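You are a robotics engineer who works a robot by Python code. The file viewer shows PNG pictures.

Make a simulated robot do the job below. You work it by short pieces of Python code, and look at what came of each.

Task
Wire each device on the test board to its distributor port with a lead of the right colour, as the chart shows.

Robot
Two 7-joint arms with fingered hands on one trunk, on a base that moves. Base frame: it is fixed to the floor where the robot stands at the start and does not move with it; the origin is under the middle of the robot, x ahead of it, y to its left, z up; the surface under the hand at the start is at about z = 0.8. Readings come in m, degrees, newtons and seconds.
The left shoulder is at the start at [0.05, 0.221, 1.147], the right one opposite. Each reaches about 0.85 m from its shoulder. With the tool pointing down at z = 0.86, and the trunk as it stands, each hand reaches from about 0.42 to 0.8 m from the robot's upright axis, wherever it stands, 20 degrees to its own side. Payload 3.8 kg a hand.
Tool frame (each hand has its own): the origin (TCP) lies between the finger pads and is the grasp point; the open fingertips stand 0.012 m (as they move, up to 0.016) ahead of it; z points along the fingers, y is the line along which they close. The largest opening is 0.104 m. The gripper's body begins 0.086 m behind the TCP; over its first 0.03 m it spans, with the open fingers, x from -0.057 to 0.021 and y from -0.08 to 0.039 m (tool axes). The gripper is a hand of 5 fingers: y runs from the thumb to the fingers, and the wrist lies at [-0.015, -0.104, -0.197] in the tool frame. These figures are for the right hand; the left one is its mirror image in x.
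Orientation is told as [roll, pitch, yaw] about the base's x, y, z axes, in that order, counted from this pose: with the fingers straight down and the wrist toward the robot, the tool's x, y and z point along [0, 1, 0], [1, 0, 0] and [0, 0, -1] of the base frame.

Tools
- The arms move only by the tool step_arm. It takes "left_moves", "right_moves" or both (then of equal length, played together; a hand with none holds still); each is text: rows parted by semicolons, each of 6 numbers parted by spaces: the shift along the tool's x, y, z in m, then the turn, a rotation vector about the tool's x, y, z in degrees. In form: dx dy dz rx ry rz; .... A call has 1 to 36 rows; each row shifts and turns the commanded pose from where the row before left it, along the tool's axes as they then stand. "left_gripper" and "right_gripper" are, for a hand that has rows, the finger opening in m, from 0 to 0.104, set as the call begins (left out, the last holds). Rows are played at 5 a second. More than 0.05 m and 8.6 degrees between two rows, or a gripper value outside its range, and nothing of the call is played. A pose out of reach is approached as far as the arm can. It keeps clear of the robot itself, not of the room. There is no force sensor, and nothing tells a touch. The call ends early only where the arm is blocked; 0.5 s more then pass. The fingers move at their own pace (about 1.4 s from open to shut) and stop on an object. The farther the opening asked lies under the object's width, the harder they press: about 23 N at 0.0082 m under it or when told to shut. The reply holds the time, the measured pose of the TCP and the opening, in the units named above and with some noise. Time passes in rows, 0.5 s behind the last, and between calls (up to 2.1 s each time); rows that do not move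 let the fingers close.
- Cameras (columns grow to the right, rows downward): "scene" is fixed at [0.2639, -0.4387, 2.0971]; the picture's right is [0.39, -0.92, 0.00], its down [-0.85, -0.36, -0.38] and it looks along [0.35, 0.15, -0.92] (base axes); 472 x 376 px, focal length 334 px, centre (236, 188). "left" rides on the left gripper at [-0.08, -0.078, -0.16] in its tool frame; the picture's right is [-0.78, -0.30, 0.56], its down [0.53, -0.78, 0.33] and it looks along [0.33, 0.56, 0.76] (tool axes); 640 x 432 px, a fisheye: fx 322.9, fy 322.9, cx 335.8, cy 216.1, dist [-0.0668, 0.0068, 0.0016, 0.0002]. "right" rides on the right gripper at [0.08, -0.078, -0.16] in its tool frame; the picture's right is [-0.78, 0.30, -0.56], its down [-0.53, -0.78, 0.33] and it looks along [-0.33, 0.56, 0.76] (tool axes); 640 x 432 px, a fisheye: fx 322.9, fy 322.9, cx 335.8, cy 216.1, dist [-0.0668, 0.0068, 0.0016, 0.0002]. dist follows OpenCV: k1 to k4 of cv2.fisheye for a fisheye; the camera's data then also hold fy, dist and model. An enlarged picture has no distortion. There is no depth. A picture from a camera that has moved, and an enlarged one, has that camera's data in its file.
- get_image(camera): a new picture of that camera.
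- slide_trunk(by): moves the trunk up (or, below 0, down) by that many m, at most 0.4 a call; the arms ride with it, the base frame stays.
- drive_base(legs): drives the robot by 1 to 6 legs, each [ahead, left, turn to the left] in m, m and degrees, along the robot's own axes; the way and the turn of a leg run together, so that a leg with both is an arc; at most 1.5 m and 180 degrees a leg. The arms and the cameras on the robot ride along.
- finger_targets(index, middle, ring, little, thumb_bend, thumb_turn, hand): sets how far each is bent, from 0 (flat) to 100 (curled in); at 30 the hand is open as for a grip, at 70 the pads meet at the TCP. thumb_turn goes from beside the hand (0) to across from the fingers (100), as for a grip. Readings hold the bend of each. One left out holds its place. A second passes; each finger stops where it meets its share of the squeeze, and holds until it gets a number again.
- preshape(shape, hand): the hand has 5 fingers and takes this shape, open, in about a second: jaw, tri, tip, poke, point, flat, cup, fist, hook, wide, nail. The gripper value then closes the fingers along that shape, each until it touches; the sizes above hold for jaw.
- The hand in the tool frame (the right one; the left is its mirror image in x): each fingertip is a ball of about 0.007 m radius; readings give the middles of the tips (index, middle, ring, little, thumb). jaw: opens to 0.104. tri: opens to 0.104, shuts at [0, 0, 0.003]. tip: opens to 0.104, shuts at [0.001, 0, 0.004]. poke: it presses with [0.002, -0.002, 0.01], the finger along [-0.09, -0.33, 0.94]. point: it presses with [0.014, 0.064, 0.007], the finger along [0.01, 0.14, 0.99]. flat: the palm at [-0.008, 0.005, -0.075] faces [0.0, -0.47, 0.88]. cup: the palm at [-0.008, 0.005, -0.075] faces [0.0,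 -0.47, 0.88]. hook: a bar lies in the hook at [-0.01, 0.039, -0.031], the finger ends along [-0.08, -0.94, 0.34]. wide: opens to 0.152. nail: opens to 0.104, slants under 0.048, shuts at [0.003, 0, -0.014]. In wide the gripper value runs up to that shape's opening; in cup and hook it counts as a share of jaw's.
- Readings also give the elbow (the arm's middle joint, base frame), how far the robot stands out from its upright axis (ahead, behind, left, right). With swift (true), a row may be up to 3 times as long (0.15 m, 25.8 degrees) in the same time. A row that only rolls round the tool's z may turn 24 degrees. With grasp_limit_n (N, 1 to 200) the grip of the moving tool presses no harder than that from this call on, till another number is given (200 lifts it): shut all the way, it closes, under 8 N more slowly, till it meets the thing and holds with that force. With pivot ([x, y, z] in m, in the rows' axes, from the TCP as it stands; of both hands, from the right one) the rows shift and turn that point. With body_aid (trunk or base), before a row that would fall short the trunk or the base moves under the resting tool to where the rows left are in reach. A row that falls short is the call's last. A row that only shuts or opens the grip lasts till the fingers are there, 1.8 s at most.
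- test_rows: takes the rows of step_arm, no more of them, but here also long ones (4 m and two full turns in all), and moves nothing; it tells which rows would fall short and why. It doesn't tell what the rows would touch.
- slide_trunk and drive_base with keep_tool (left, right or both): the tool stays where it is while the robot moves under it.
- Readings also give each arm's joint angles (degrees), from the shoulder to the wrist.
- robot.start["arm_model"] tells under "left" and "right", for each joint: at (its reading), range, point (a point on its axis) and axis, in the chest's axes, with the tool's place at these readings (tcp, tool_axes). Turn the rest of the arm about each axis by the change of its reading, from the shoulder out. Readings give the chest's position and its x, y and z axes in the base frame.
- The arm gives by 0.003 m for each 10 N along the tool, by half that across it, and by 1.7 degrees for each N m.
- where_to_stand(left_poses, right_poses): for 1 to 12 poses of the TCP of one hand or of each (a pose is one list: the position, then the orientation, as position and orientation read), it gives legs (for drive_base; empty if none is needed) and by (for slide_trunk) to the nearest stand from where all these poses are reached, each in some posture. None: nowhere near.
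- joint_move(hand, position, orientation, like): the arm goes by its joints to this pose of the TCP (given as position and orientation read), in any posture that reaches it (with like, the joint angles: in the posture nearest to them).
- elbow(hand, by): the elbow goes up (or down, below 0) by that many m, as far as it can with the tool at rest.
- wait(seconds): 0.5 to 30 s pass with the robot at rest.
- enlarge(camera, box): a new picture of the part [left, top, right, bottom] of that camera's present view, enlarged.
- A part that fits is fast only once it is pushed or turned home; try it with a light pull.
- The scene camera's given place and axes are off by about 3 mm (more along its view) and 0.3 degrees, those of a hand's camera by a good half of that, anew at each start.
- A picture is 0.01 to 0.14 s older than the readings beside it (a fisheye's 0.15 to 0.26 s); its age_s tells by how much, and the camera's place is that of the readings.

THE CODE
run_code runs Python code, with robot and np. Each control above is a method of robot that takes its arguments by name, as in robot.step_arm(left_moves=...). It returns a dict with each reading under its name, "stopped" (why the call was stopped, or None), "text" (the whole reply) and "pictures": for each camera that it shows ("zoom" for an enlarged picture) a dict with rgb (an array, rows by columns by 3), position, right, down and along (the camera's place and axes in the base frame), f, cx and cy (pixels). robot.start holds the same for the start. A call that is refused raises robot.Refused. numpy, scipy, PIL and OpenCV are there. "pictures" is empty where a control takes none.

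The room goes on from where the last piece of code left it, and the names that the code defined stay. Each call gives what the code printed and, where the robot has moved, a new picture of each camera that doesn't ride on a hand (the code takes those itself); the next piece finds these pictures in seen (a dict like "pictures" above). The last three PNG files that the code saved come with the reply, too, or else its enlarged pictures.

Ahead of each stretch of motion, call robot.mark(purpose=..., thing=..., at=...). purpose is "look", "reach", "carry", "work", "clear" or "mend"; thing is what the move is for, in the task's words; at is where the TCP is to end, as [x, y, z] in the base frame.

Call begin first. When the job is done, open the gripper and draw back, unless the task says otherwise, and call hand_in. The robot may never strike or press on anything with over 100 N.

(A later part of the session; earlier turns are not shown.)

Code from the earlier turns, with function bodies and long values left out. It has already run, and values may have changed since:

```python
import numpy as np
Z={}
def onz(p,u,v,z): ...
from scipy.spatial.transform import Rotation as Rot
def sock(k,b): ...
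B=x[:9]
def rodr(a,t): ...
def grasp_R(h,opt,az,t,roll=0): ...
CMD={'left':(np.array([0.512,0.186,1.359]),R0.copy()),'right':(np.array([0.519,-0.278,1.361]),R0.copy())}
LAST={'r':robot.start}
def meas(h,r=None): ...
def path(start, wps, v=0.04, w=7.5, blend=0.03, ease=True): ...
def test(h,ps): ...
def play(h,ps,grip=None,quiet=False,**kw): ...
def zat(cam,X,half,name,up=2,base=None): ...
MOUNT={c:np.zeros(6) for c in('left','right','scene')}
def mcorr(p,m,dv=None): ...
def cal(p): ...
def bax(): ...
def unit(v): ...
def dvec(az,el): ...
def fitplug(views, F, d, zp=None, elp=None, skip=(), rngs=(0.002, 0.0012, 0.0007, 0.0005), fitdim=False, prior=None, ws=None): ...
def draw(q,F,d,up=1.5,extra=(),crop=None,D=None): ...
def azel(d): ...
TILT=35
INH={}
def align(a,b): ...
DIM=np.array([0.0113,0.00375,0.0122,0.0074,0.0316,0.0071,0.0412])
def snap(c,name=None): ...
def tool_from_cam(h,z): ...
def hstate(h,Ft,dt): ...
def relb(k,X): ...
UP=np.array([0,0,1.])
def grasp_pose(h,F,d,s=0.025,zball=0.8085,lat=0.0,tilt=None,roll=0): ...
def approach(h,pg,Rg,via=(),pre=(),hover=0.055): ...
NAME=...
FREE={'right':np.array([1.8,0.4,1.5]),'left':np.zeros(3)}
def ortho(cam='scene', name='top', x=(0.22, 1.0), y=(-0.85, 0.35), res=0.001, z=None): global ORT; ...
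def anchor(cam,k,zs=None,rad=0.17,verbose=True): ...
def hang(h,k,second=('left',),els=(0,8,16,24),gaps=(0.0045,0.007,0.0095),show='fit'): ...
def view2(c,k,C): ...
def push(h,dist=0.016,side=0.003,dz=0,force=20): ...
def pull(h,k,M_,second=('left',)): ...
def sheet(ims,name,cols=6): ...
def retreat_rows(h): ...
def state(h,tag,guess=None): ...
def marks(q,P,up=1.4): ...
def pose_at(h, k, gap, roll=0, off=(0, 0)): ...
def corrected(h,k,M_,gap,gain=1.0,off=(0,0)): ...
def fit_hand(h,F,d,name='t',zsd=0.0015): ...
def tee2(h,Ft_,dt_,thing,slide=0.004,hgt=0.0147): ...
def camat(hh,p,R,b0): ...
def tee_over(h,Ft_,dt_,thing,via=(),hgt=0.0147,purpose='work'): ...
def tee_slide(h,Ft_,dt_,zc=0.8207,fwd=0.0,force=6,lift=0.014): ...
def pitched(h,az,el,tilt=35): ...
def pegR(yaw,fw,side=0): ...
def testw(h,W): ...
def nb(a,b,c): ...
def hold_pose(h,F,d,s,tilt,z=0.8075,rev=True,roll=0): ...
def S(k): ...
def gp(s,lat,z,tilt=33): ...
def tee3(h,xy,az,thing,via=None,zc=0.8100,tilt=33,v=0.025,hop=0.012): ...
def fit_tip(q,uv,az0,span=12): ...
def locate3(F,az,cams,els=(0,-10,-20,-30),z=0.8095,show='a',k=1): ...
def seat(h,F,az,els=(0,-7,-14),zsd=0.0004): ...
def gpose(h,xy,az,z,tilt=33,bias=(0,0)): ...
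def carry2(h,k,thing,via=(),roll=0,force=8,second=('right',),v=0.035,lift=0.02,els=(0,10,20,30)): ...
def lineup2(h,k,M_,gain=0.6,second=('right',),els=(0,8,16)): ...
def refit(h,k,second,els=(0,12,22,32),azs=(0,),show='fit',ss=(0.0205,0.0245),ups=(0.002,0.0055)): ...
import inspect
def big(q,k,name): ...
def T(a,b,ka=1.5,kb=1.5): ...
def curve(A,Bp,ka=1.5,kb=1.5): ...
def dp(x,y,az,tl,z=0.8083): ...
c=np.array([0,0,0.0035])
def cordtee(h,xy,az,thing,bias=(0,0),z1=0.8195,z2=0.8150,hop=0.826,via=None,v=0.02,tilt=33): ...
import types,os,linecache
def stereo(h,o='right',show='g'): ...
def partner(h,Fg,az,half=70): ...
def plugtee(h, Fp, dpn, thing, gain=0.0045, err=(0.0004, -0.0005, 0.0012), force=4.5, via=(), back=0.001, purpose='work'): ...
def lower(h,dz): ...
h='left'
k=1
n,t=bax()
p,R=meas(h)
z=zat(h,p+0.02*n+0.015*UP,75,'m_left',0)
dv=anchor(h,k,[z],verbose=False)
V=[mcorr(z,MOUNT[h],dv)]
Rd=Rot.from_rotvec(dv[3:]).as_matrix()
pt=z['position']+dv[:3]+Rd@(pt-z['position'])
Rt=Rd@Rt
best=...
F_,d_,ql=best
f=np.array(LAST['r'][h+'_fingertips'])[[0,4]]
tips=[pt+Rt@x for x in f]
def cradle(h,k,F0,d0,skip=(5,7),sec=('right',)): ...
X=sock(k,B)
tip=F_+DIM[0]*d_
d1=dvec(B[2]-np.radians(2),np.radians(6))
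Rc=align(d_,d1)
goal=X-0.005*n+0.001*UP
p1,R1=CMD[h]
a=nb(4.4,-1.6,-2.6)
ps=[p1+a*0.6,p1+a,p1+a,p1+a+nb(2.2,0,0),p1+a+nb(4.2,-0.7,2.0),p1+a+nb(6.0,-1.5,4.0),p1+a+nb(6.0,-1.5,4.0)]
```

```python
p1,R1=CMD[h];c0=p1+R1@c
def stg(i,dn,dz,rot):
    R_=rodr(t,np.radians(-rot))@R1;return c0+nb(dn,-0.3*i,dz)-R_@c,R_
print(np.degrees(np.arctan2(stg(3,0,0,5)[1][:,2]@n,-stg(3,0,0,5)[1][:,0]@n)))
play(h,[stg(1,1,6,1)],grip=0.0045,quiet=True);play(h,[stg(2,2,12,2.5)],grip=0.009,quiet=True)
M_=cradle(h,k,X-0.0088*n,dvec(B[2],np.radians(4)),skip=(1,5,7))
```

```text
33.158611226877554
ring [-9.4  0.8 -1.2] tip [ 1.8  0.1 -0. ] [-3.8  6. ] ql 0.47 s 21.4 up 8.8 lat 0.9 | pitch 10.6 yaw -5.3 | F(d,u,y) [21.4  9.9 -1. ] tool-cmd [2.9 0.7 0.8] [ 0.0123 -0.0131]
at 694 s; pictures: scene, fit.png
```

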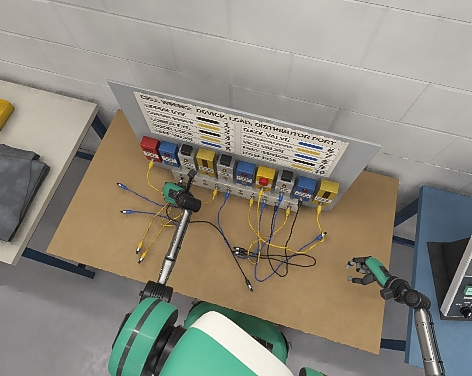

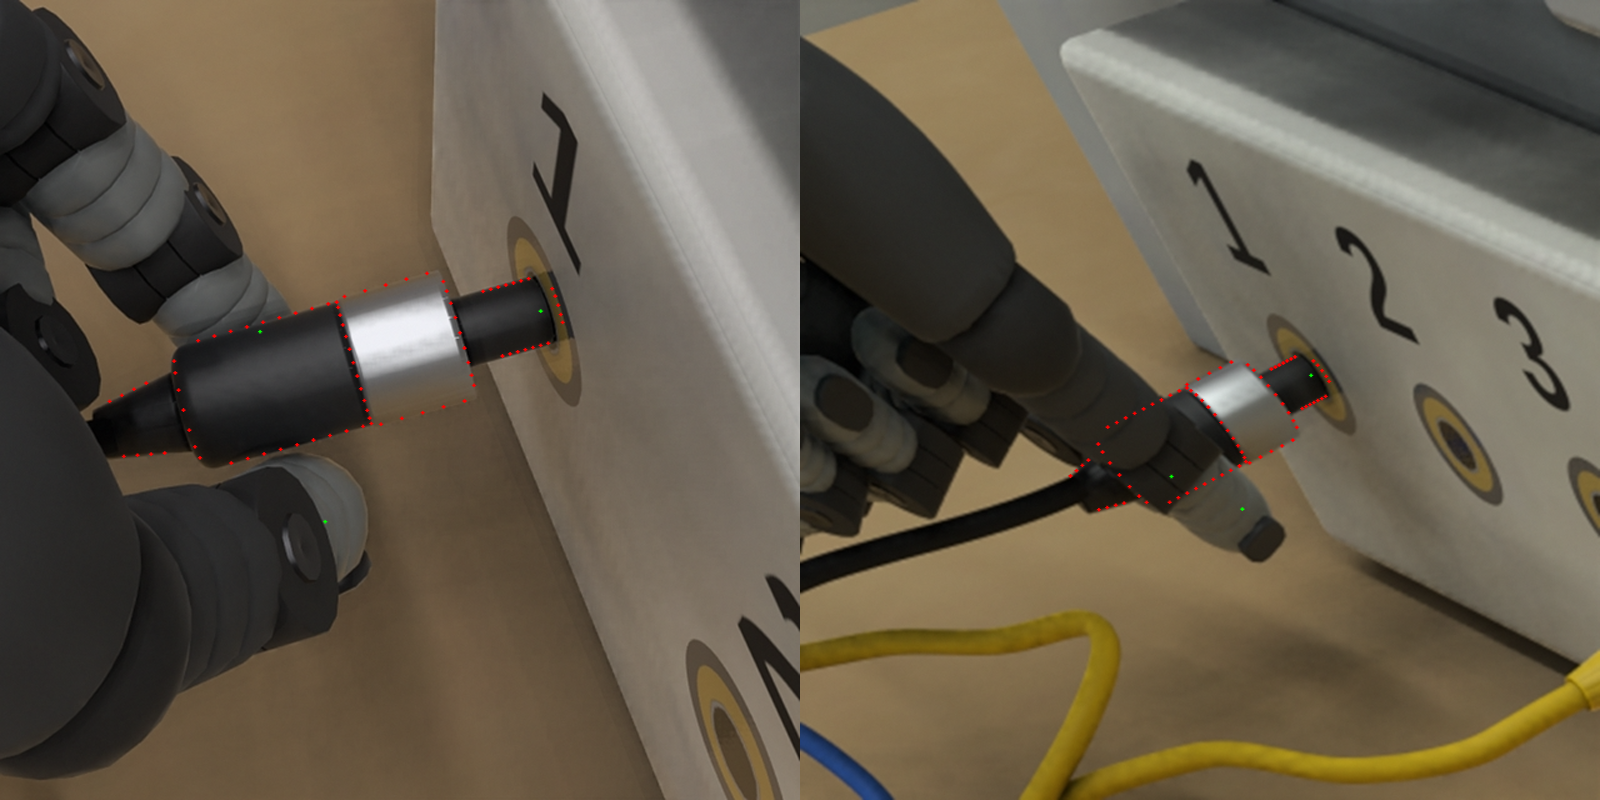

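```python
play(h,[stg(3,2,17.8,4.5)],grip=0.0122,quiet=True)
M_=cradle(h,k,X-0.0094*n,dvec(B[2]-0.05,np.radians(6)),skip=(1,5,7))
```

```text
ring [-9.1  0.9 -0.9] tip [ 2.2 -0.1  0.1] [-5.2  5.2] ql 0.42 s 20.6 up 6.8 lat 1.5 | pitch 8.6 yaw -6.7 | F(d,u,y) [21.4  7.1 -0.9] tool-cmd [ 3.7  1.  -2.3] [ 0.0136 -0.0137]
at 694 s; pictures: scene, fit.png
```

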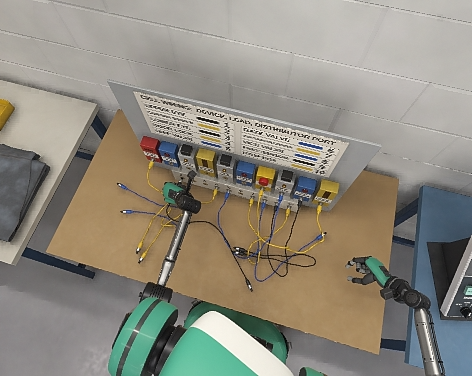

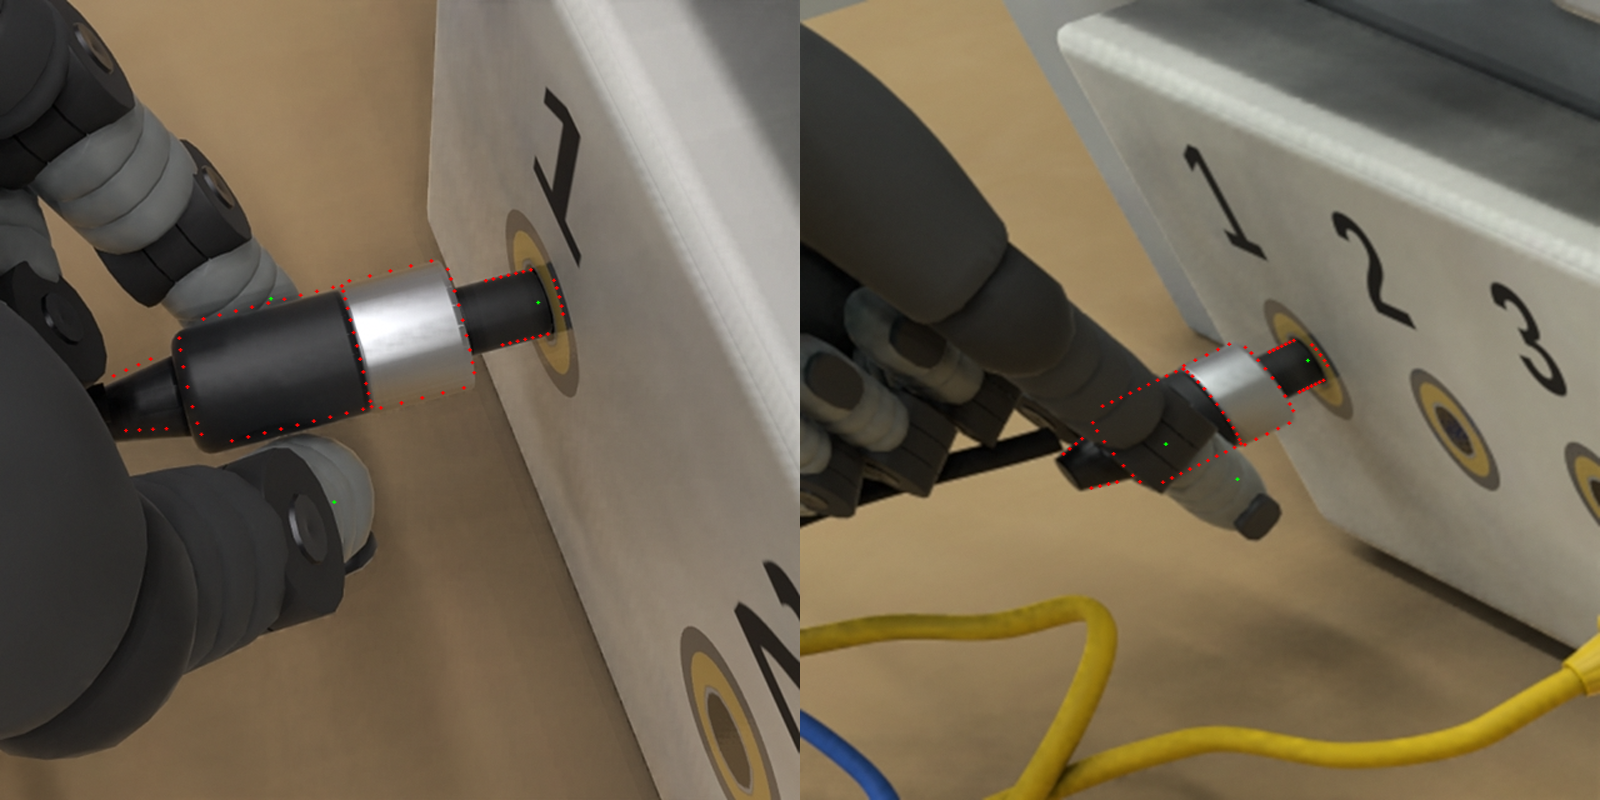

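```python
q1=zat('right',X-0.055*n,14,'t',0);q2=zat('left',X-0.045*n,50,'t',0);sheet([q1['rgb'],q2['rgb']],'g',2);print(meas(h)[0]-CMD[h][0])
```

```text
[ 0.0001 -0.0005  0.0003]
at 694 s; pictures: g.png
```

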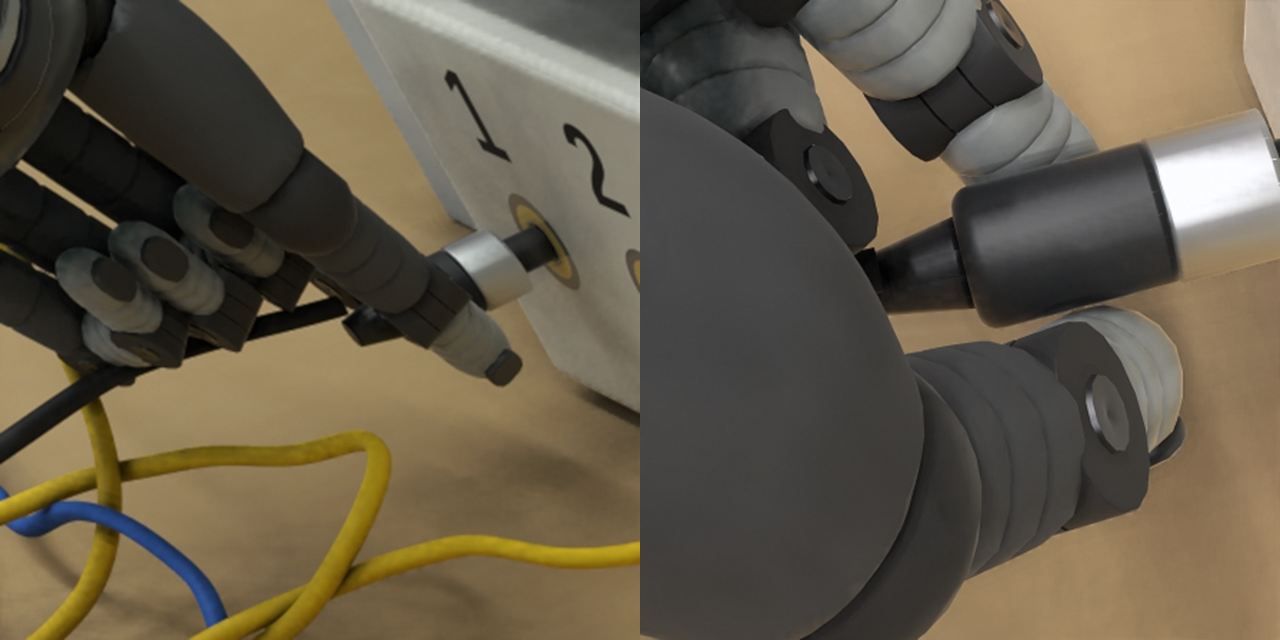

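```python
r=robot.wait(seconds=0.5);LAST['r']=r
M_=cradle(h,k,X-0.0094*n,dvec(B[2]-0.05,np.radians(2)),skip=(1,5,7))
```

```text
ring [-10.2   0.3   0.6] tip [ 1.1 -0.1  0.2] [-1.9 -2.3] ql 0.46 s 19.1 up 7.8 lat 0.0 | pitch 0.5 yaw -3.5 | F(d,u,y) [21.   5.1 -1.2] tool-cmd [3.1 0.6 0.9] [ 0.0136 -0.0137]
at 695 s; pictures: scene, fit.png
```

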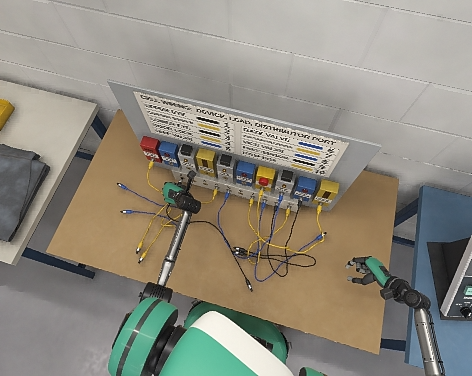

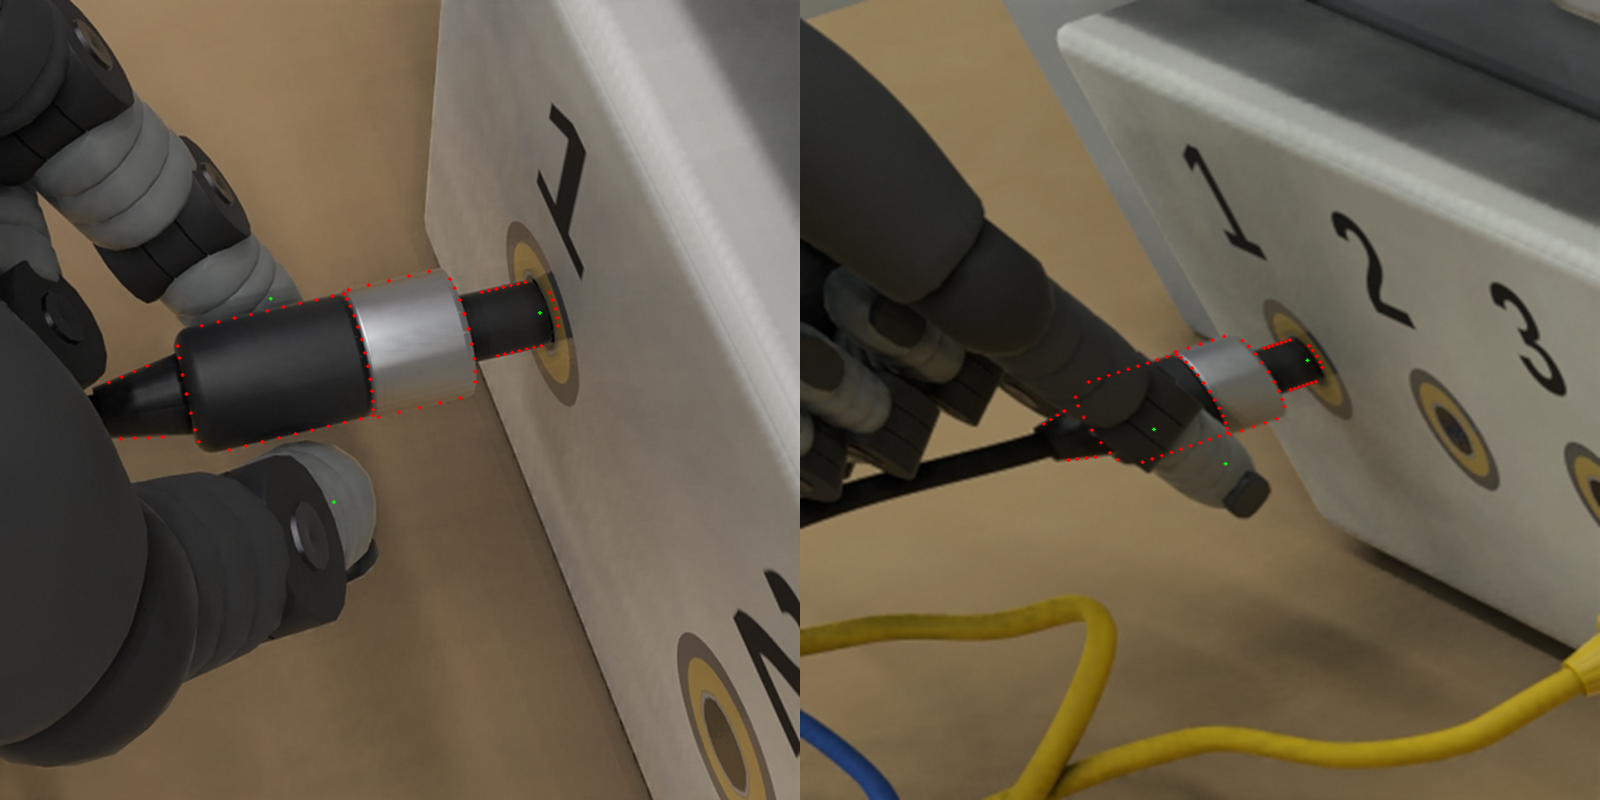

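```python
ps=[stg(3,3.5,18.8,8),stg(3,4.5,20.8,11.5)];play(h,ps+[ps[-1]]*2,quiet=True)
M_=cradle(h,k,X-0.0094*n,dvec(B[2]-0.03,np.radians(1)),skip=(1,5,7))
```

```text
ring [-9.8  0.5  0.7] tip [ 1.5 -0.2  0.3] [-3.5 -2.2] ql 0.50 s 17.3 up 3.9 lat -0.2 | pitch -6.6 yaw -4.9 | F(d,u,y) [19.6 -1.  -1.7] tool-cmd [2.9 1.5 1.8] [ 0.0136 -0.0137]
at 696 s; pictures: scene, fit.png
```

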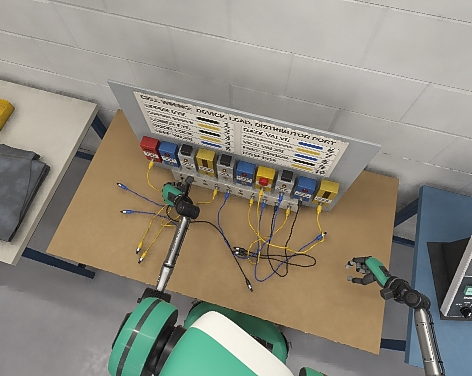

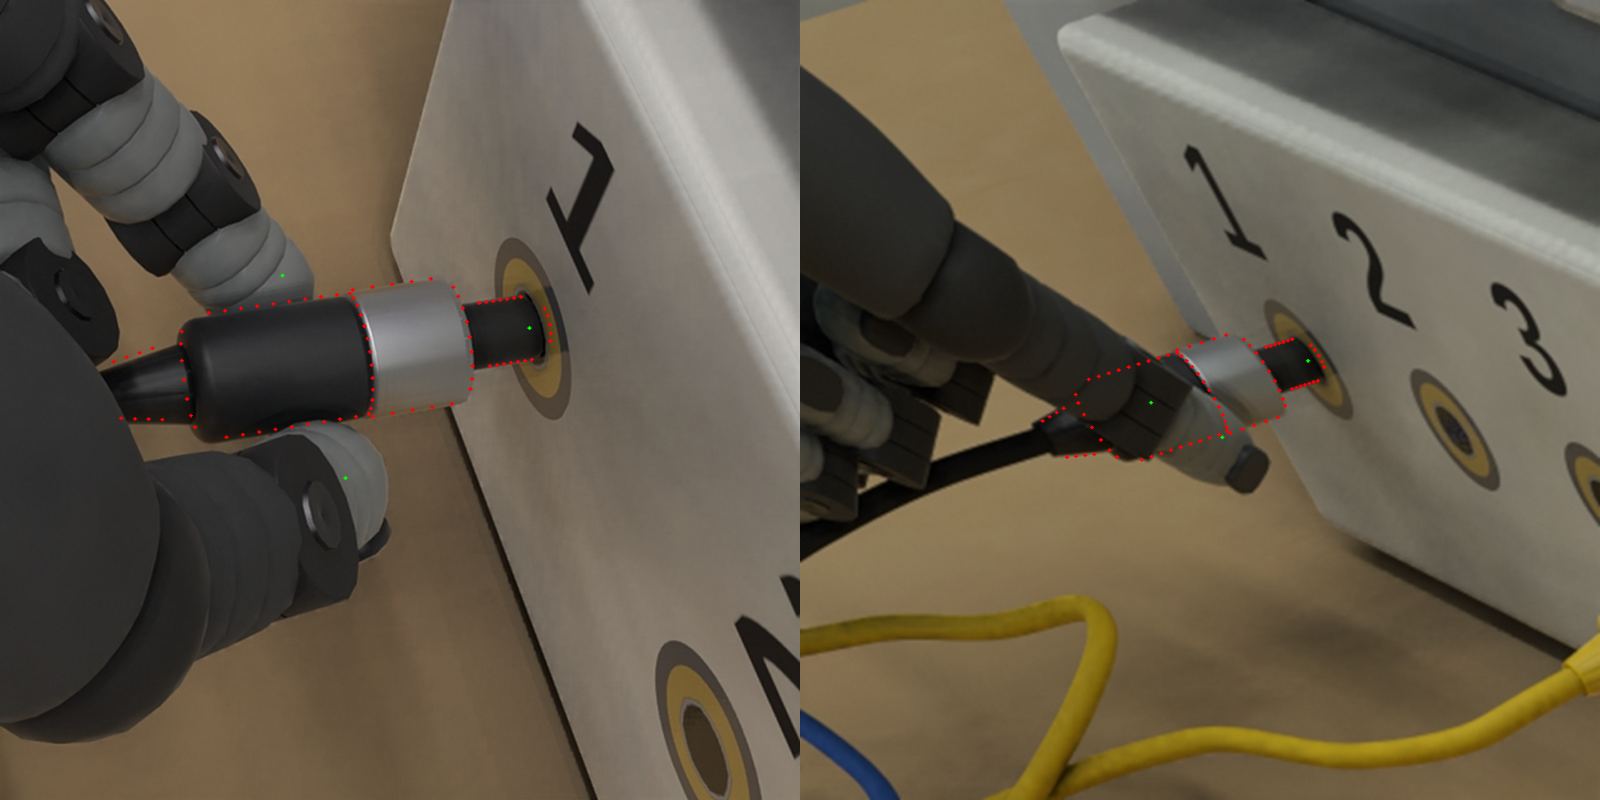

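```python
FREE[h]=relb(k,M_[2][0])-relb(k,CMD[h][0])
a=stg(3,4.3,22.0,12.5);play(h,[a,a],quiet=True);play(h,[a],grip=0.0,grasp_limit_n=6,quiet=True)
p1,R1=CMD[h];ps=[(p1+nb(1.8,-0.3,-1.0),R1),(p1+nb(3.6,-0.6,-2.0),R1)];play(h,ps+[ps[-1]]*2,quiet=True)
M_=hang(h,k,('right',),els=(0,),gaps=(.007,.0085,.010));print(LAST['r']['left_fingertips'])
```

```text
ring [-8.8  0.6 -0.3] az/el [-3.5  1.8] ql 0.48 s 16.6 up 2.6 lat -0.3 | pitch -3.5 yaw -5.0 | F(d,u,y) [18.6 -1.3 -1.8] | tool-cmd [1.5 2.3 1.8]
[[-0.0008, 0.0118, 0.0037], [0.0089, -0.0026, -0.0588], [0.0248, -0.0056, -0.0658], [0.0365, -0.0043, -0.0714], [0.0003, -0.0118, 0.0014]]
at 699 s; pictures: scene, fit.png
```

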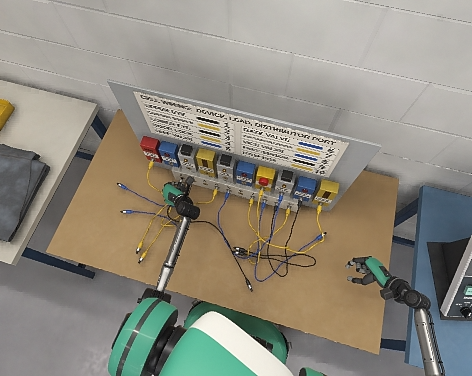

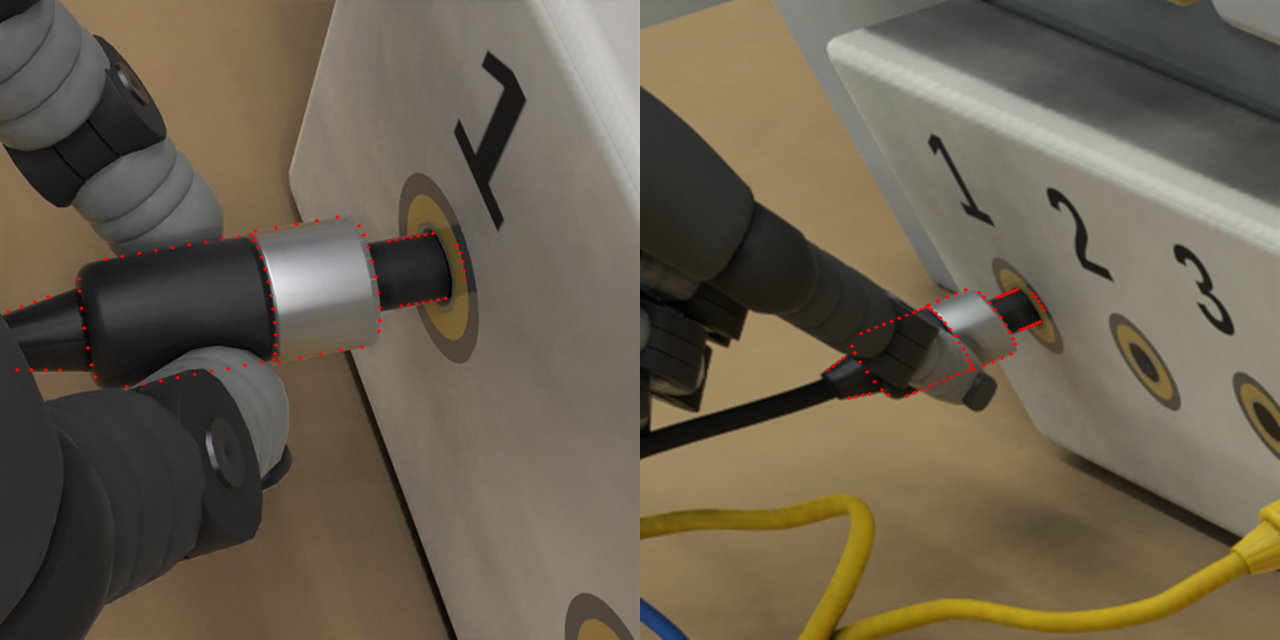

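```python
r=push(h,0.0168,side=0.0052,dz=0.0,force=18);M_=hang(h,k,('right',),els=(0,),gaps=(0,0.002,0.0045))
```

```text
left t 700.0 pos [ 0.6713 -0.0149  0.8497] err mm [-6.5  2.  -0.1] rot [-0.4  0.5  1. ] open 0.0121 q [13.9, 11.9, 3.9, 90.0, -31.4, -70.6, 112.2] 
ring [-1.4  0.1 -0.3] az/el [-1.3  2.2] ql 0.30 s 13.2 up 2.7 lat 1.7 | pitch -2.9 yaw -3.3 | F(d,u,y) [15.4 -0.9  1. ] | tool-cmd [-4.6  4.2  1.7]
at 700 s; pictures: scene, fit.png
```

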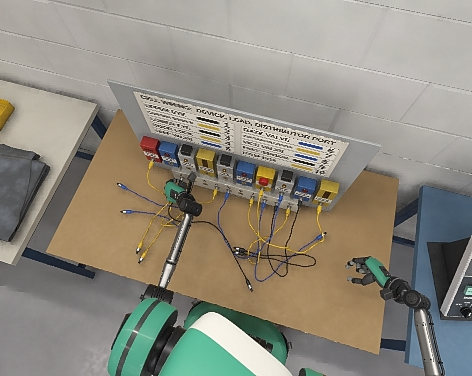

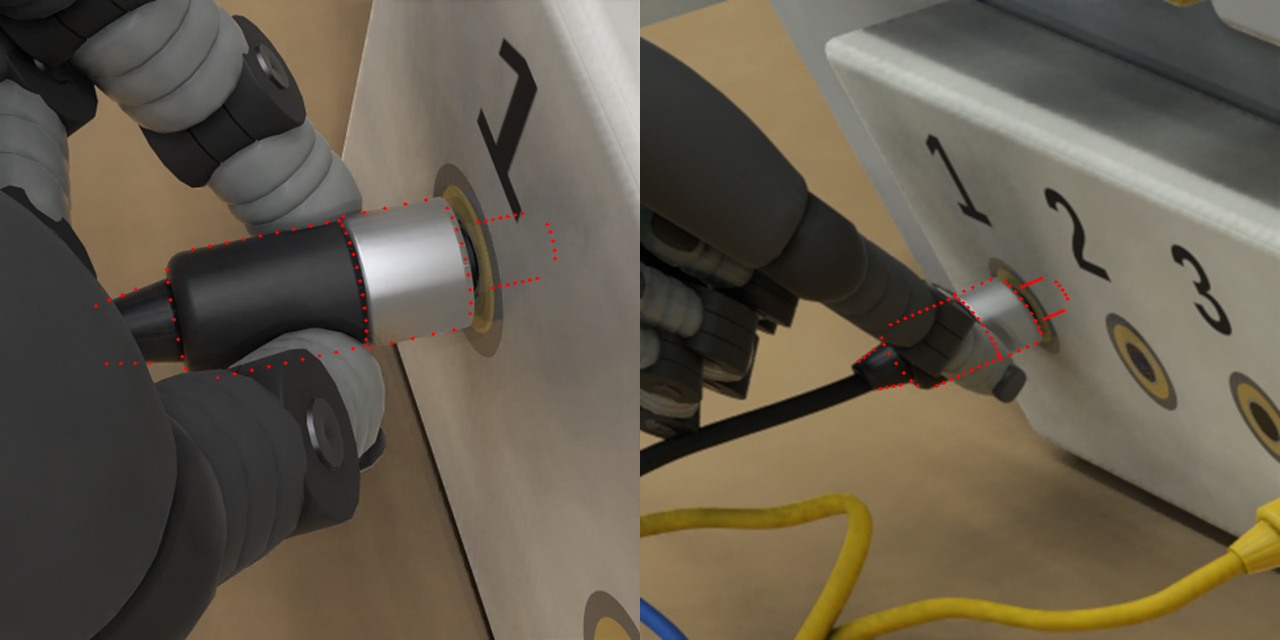

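```python
r=push(h,0.003,side=0.0012,dz=0.0025,force=18);M_=hang(h,k,('right',),els=(0,),gaps=(0,0.002))
```

```text
left t 700.7 pos [ 0.6731 -0.0159  0.8508] err mm [-7.8  1.1  0. ] rot [-0.2  0.6  1. ] open 0.0122 q [14.4, 11.8, 3.8, 89.6, -31.5, -70.8, 112.1] 
ring [-0.2  0.  -0. ] az/el [-1.2  1. ] ql 0.33 s 12.3 up 2.4 lat 2.0 | pitch -4.0 yaw -3.4 | F(d,u,y) [14.6 -1.4  1.3] | tool-cmd [-5.6  4.3  1.5]
at 701 s; pictures: scene, fit.png
```

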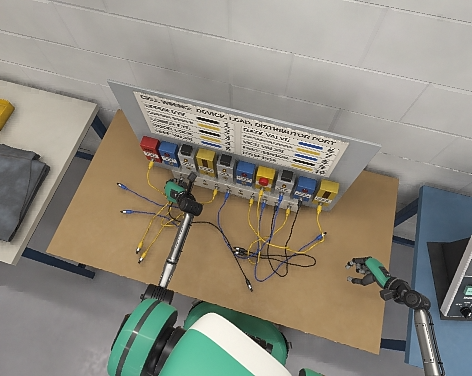

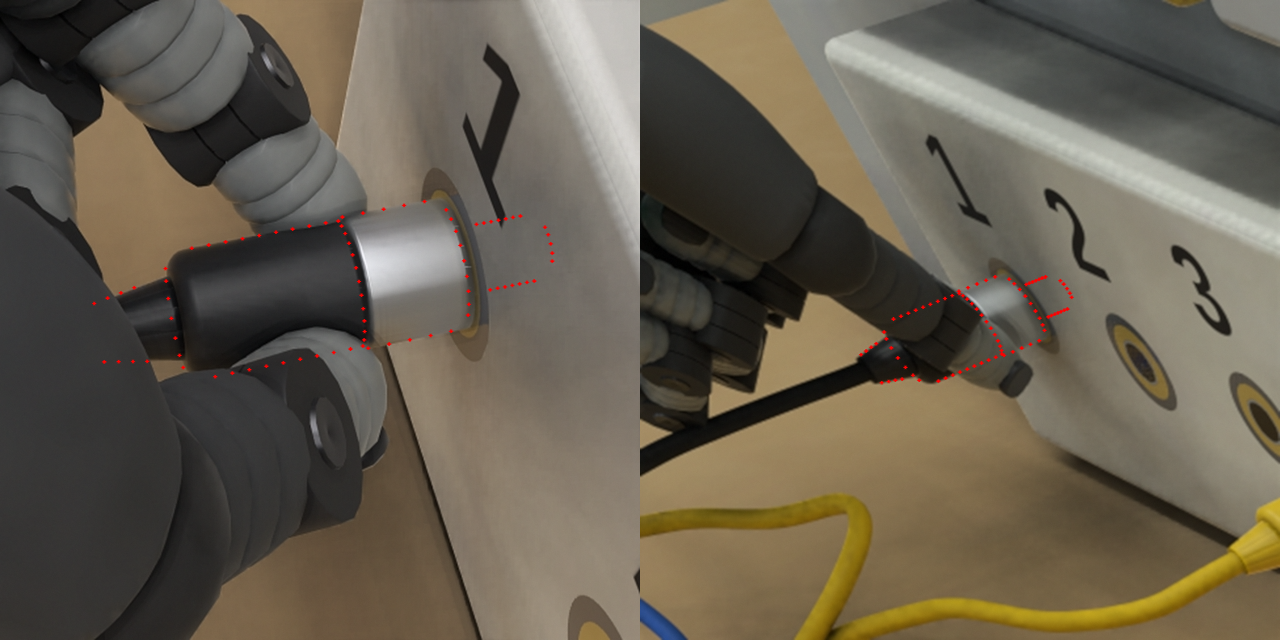

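```python
M2=pull(h,k,M_,('right',));ortho('scene','top',x=(0.22,0.82),y=(-0.8,0.4))
FR,dR=locate3(onz(cal(snap('scene')[0]),142,255,0.8095) if 0 else np.array([0.329,-0.001]),175,('scene','right'),els=(0,),show='c')
```

```text
left t 701.8 pos [ 0.6686 -0.0156  0.8503] err mm [ 1.   0.2 -0.3] rot [-0.3  0.1  0.2] open 0.0115 q [12.5, 12.9, 3.6, 91.6, -30.3, -70.4, 112.5] 
ring [ 0.3  0.  -0.4] az/el [-3.1  2.9] ql 0.30 s 15.6 up 1.7 lat 2.6 | pitch -2.7 yaw -4.5 | F(d,u,y) [17.8 -1.9  1.4] | tool-cmd [4.7 1.5 1.4]
HOLDS
F [ 0.3282 -0.0031  0.8078] [174.8   0.6] ql 0.76 z at s22 0.8076
at 702 s; pictures: scene, a.png, top.png, c.png
```

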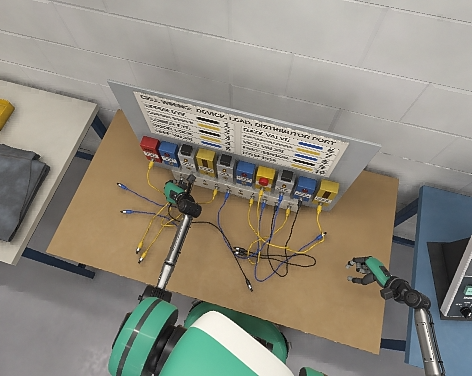

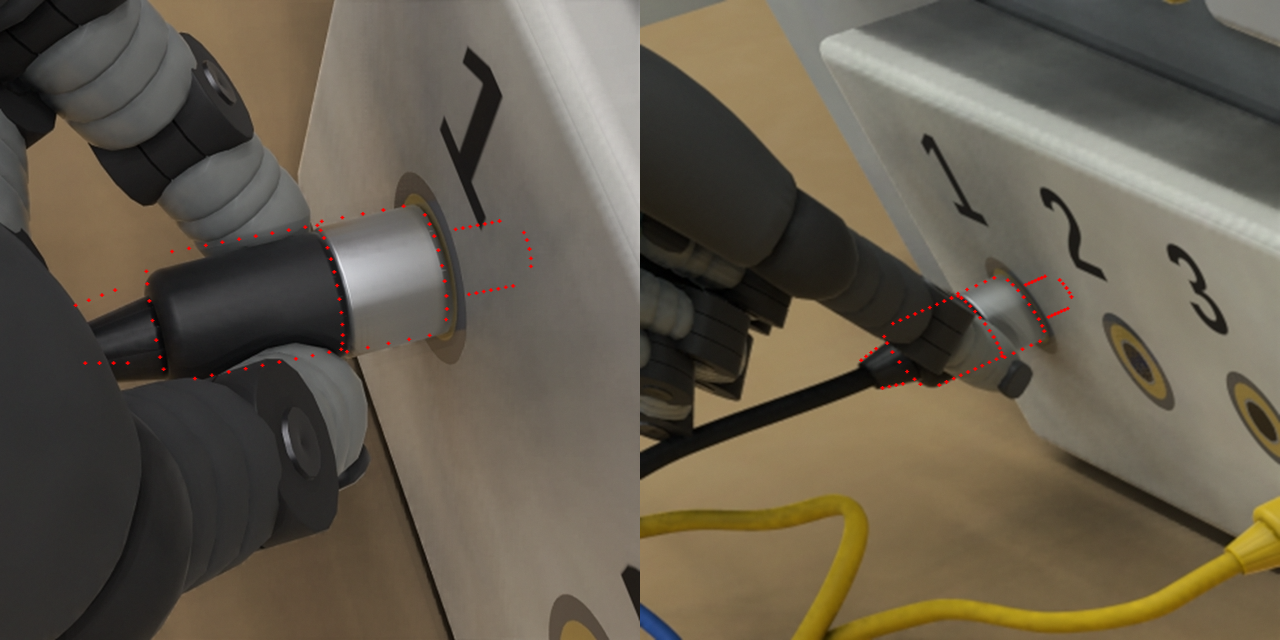

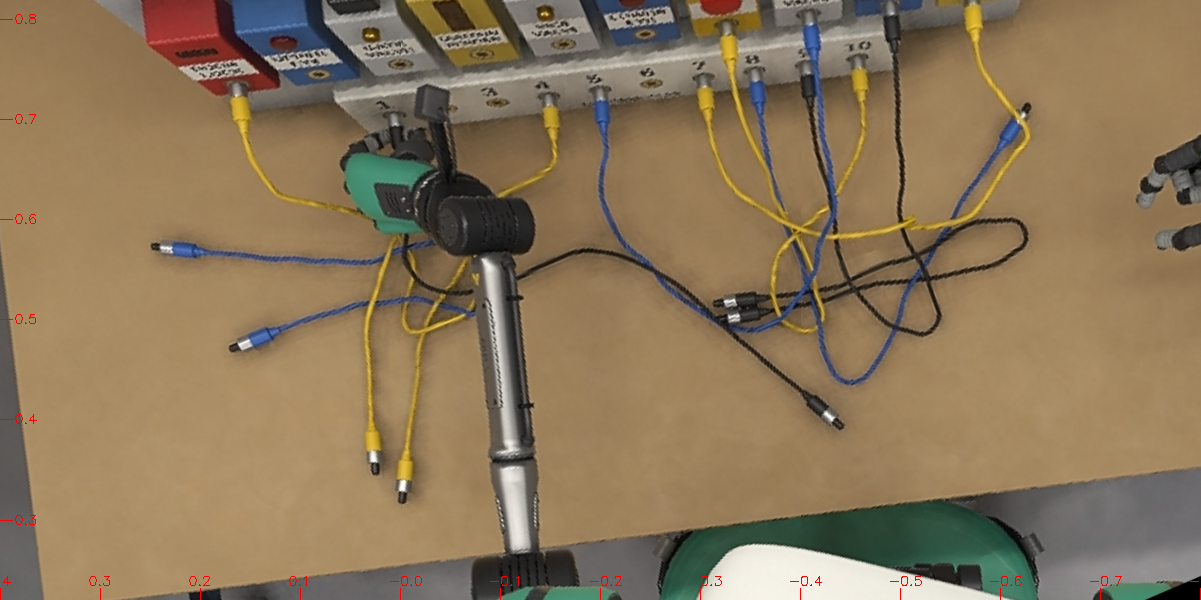

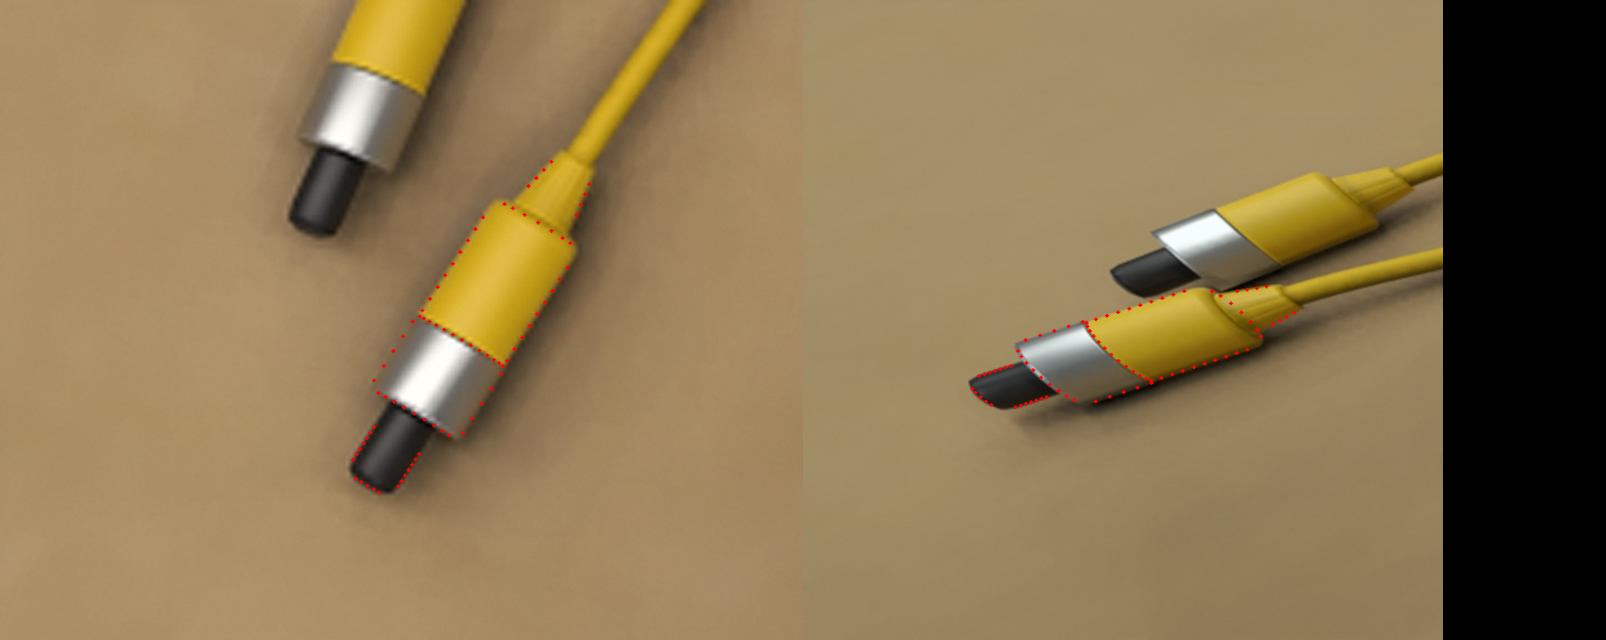

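```python
def reach(h,k,F,d,thing,via,s=0.022,tilt=33,grip=0.023,stop=0.004,hover=0.04,lat=0.0,v=0.04,purpose='reach',go_=True):
    pg,Rg=grasp_pose(h,F,d,s=s,tilt=tilt,lat=lat);n,t=bax();pre=[];wps=[]
    if k is not None:pre,wp=retreat_rows(h);pre=[(p+0.002*n,R) for p,R in pre];wps=[wp]
    ps=approach(h,pg+stop*UP,Rg,wps+list(via),pre,hover);tx=test(h,ps)['text'];print(len(ps),tx.split('\n')[0] if tx.startswith('every') else tx)
    if not tx.startswith('every') or not go_:return None
    if k is not None:
        robot.mark(purpose='clear',thing='plug in '+('port %d'%k if k in range(1,11) else NAME[k]),at=wp[0].tolist());play(h,ps[:2],grip=grip,quiet=True);ps=ps[2:];grip=None
    robot.mark(purpose=purpose,thing=thing,at=pg.tolist())
    play(h,ps+[ps[-1]],grip=grip);return seat(h,np.r_[F[:2],max(F[2],0.8092)],azel(d)[0],els=(0,-7))
h='left';FR=np.r_[FR[:2],0.8094];dR=dvec(np.radians(175),0)
via=[(np.array([0.56,-0.08,0.915]),grasp_R(h,'B',-20,34,0)),(np.array([0.48,-0.085,0.915]),grasp_R(h,'B',-85,33,0)),(np.array([0.40,-0.04,0.89]),grasp_R(h,'B',-155,33,0))]
F,d=reach(h,1,FR,dR,'plug of the last yellow lead',via,s=0.022,lat=0.0012)
ortho('left','o',x=(0.28,0.42),y=(-0.06,0.07),res=0.0002,z=0.8095)
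```

```text
33 every row is in reach
left t 709.2 pos [ 0.3529 -0.0091  0.8162] err mm [ 1.  -2.7  0.8] rot [-0.4  0.2  0.5] open 0.025 q [6.7, 63.3, -18.3, 74.7, 99.0, -106.7, -90.6] 
open: s 18.0 up -3.1 lat -4.6 | pitch 0.6 yaw 0.3 | F(d,u,y) [20.  -5.8 -4.5] ql 0.79 [ 0.331  -0.0015  0.8106] [175.7  -1.3] tcp [ 0.3504 -0.0076  0.8171]
at 709 s; pictures: scene, g.png, o.png
```

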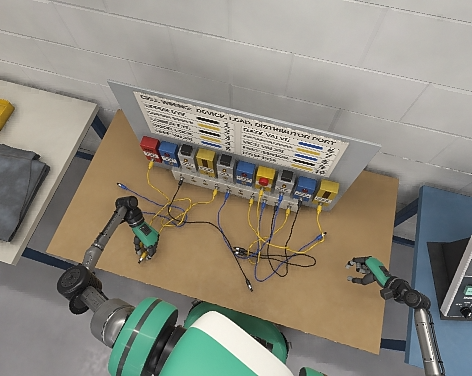

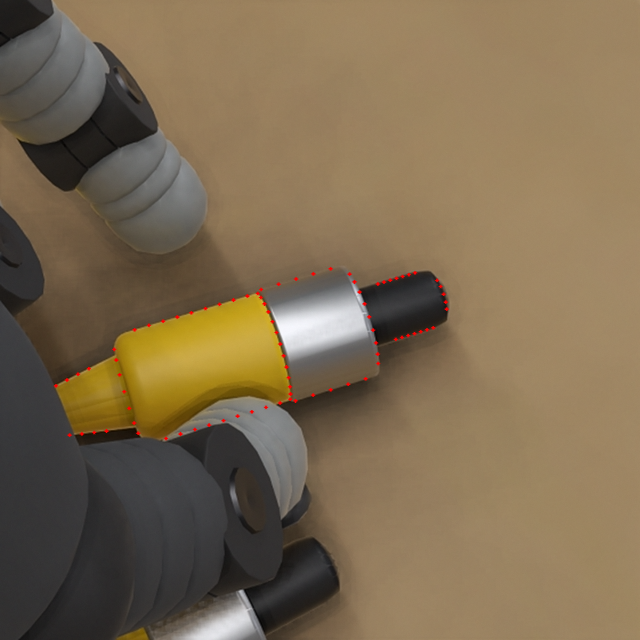

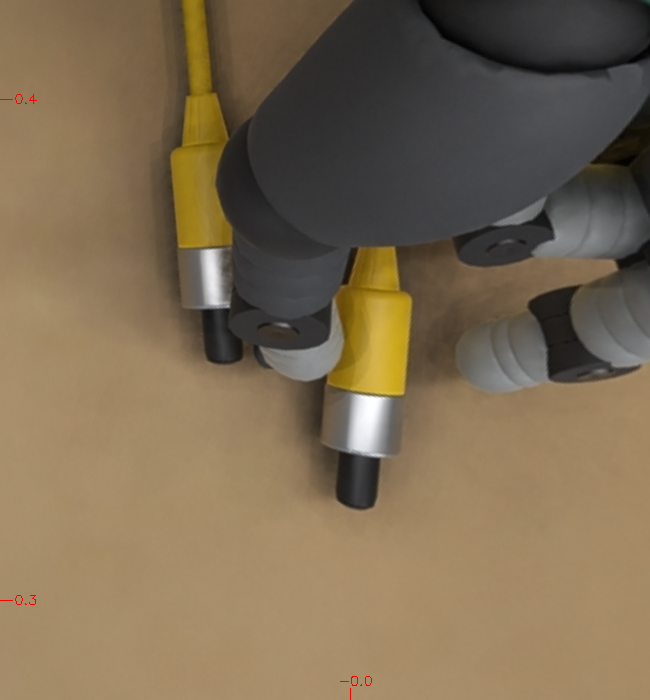

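```python
def shut(h,F,d,s=0.022,latgain=0.7,force=4,zc=0.8100,grip=None):
    p0,Ra=CMD[h];pc,Rc=tool_from_cam(h,Z['g0']);dh=unit(np.r_[d[:2],0]);G=F-s*d;e=G-(pc+Rc@np.array([0,-0.001,0.0035]));e[2]=0;el=e-(e@dh)*dh
    Rg=rodr([0,0,1],np.arctan2(d[1],d[0])-np.arctan2(Ra[1,1],Ra[0,1])+(np.pi/2 if h=='left' else np.pi/2*0))@Ra if 0 else Ra
    p1=p0+(e@dh)*dh+latgain*el;p1[2]=zc
    play(h,[(np.r_[p1[:2],0.5*(p0[2]+zc)+0.001],Rg),(p1,Rg)],grip=grip,quiet=True);play(h,[(p1,Rg)]*3,grip=0.0,grasp_limit_n=force,quiet=True)
    p,R=meas(h);F0=p+R@c+s*d+0.001*UP;INH[h]=(R.T@(F0-p),R.T@d);return state(h,'closed')
im=shut(h,F,d,s=0.0215)
Fp,dpn,im2=partner(h,(0.3585,0.028),184,half=80);sheet([im,im2],'g',2)
```

```text
closed s 22.5 up 2.7 lat -2.4 | pitch 1.5 yaw -0.2 | F(d,u,y) [24.5  0.5 -2.5] ql 0.63 z 0.8112 cmd 0.8100 [-0.001   0.0119  0.0023] [-0.0009 -0.0138  0.0021]
partner [0.3599 0.0276 0.8097] [-178.3   -0.3] ql 0.69
at 711 s; pictures: scene, g.png
```

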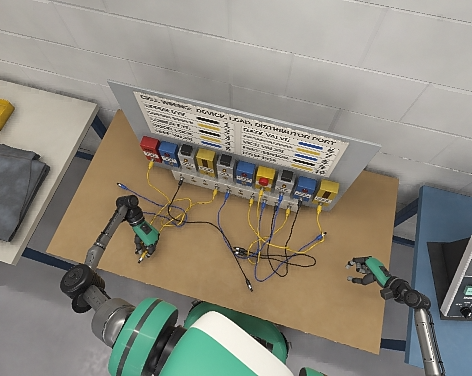

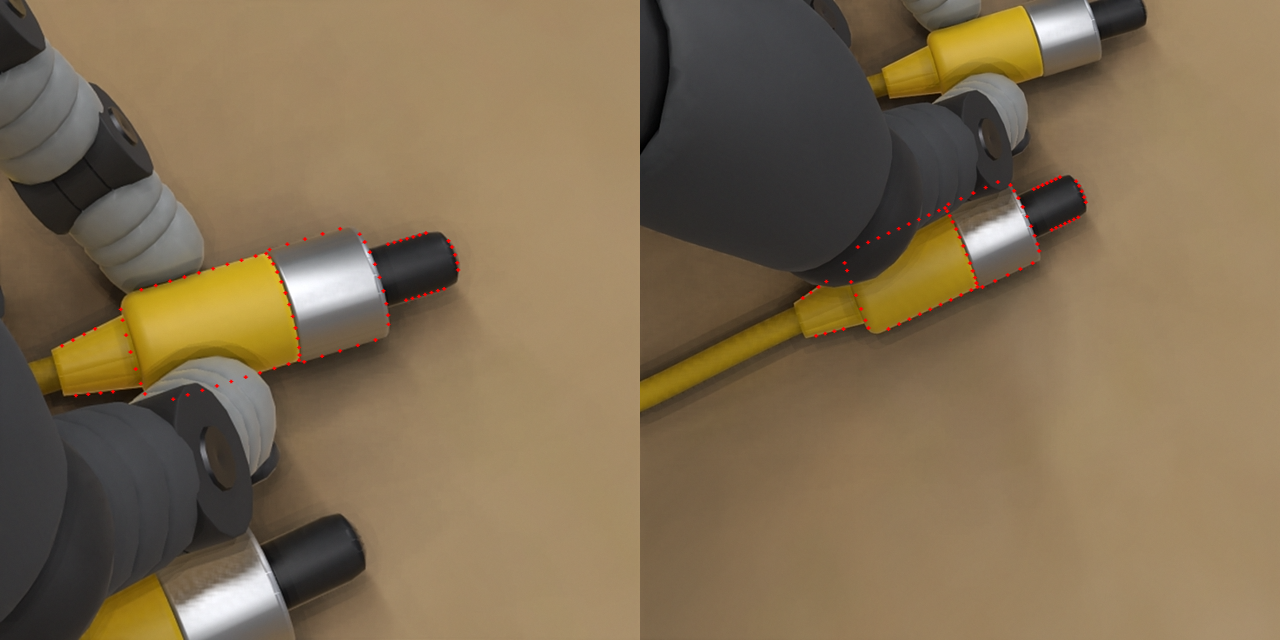

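```python
def tipu(h):
    f=np.array(LAST['r'][h+'_fingertips'])[[0,4]].mean(0)-c;sg=1 if h=='right' else -1;t_=np.radians(TILT);return f@np.array([sg*np.sin(t_),0,-np.cos(t_)])
def plugtee(h,Fp,dpn,thing,depth=0.0033,err=(0.0004,-0.0005,0.0008),force=4.5,via=(),back=0.001,purpose='work'):
    # from a plug pinched on the table: onto a partner plug, then the fingers slide lower
    pm,Rm=meas(h);pc,Rc=tool_from_cam(h,Z['h0']);Ft,dt=INH[h];Fo=pc+Rc@Ft;do=Rc@dt;dn=unit(np.r_[dpn[:2],0]);p0,Ra=CMD[h]
    Rz=rodr([0,0,1],np.arctan2(dn[1],dn[0])-np.arctan2(do[1],do[0]));Rg=Rz@Ra
    tm=Fp-back*dn+Rz@(pc-Fo)+(pm-pc);tm[2]=pm[2]+0.7*tipu(h)+0.0143;tc=tm-np.array(err);L=np.linalg.norm((tc-p0)[:2]);top=tc[2]+0.006
    a=np.r_[p0[:2]+(tc-p0)[:2]*min(0.15,0.005/L),top]
    ps=[(np.r_[p0[:2],pm[2]+0.008],Ra)]+path((np.r_[p0[:2],pm[2]+0.008],Ra),[(a,Ra)],v=0.02,ease=False)+path((a,Ra),list(via)+[(np.r_[tc[:2],top],Rg)],v=0.022,w=8,ease=False)+[(tc+0.004*UP,Rg)]
    tx=test(h,ps)['text']
    if not tx.startswith('every'):print(tx);return
    robot.mark(purpose=purpose,thing=thing+', rested on another plug to grip it deeper',at=tc.tolist())
    r=play(h,ps,grip=0.0,grasp_limit_n=force,quiet=True);e=meas(h)[0]-CMD[h][0];p=tm-e*[0.9,0.9,0];print('err',e,len(ps))
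    global AIM;AIM=tm[2]-depth;p2=np.r_[p[:2],AIM-0.001]
    play(h,[(p,Rg),(p2,Rg)]+[(p2,Rg)]*4,grip=0.0,grasp_limit_n=1.0,quiet=True);print('aim z %.4f'%AIM,'off',meas(h)[0]-tm)
    im=state(h,'slid');print('tips u %.1f'%(tipu(h)*1e3));sheet([im],'g')
plugtee(h,Fp,dpn,'plug of the last yellow lead',depth=0.0033)
```

```text
err [-0.0001 -0.0016  0.0009] 5
aim z 0.8233 off [-0.0006 -0.0017 -0.0036]
slid s 23.6 up 3.1 lat -1.6 | pitch 3.2 yaw 0.6 | F(d,u,y) [25.4  1.5 -1.4] ql 0.61 z 0.8230 cmd 0.8223 [0.0001 0.0134 0.0051] [-0.0011 -0.0144  0.0029]
tips u -0.1
at 714 s; pictures: scene, g.png
```

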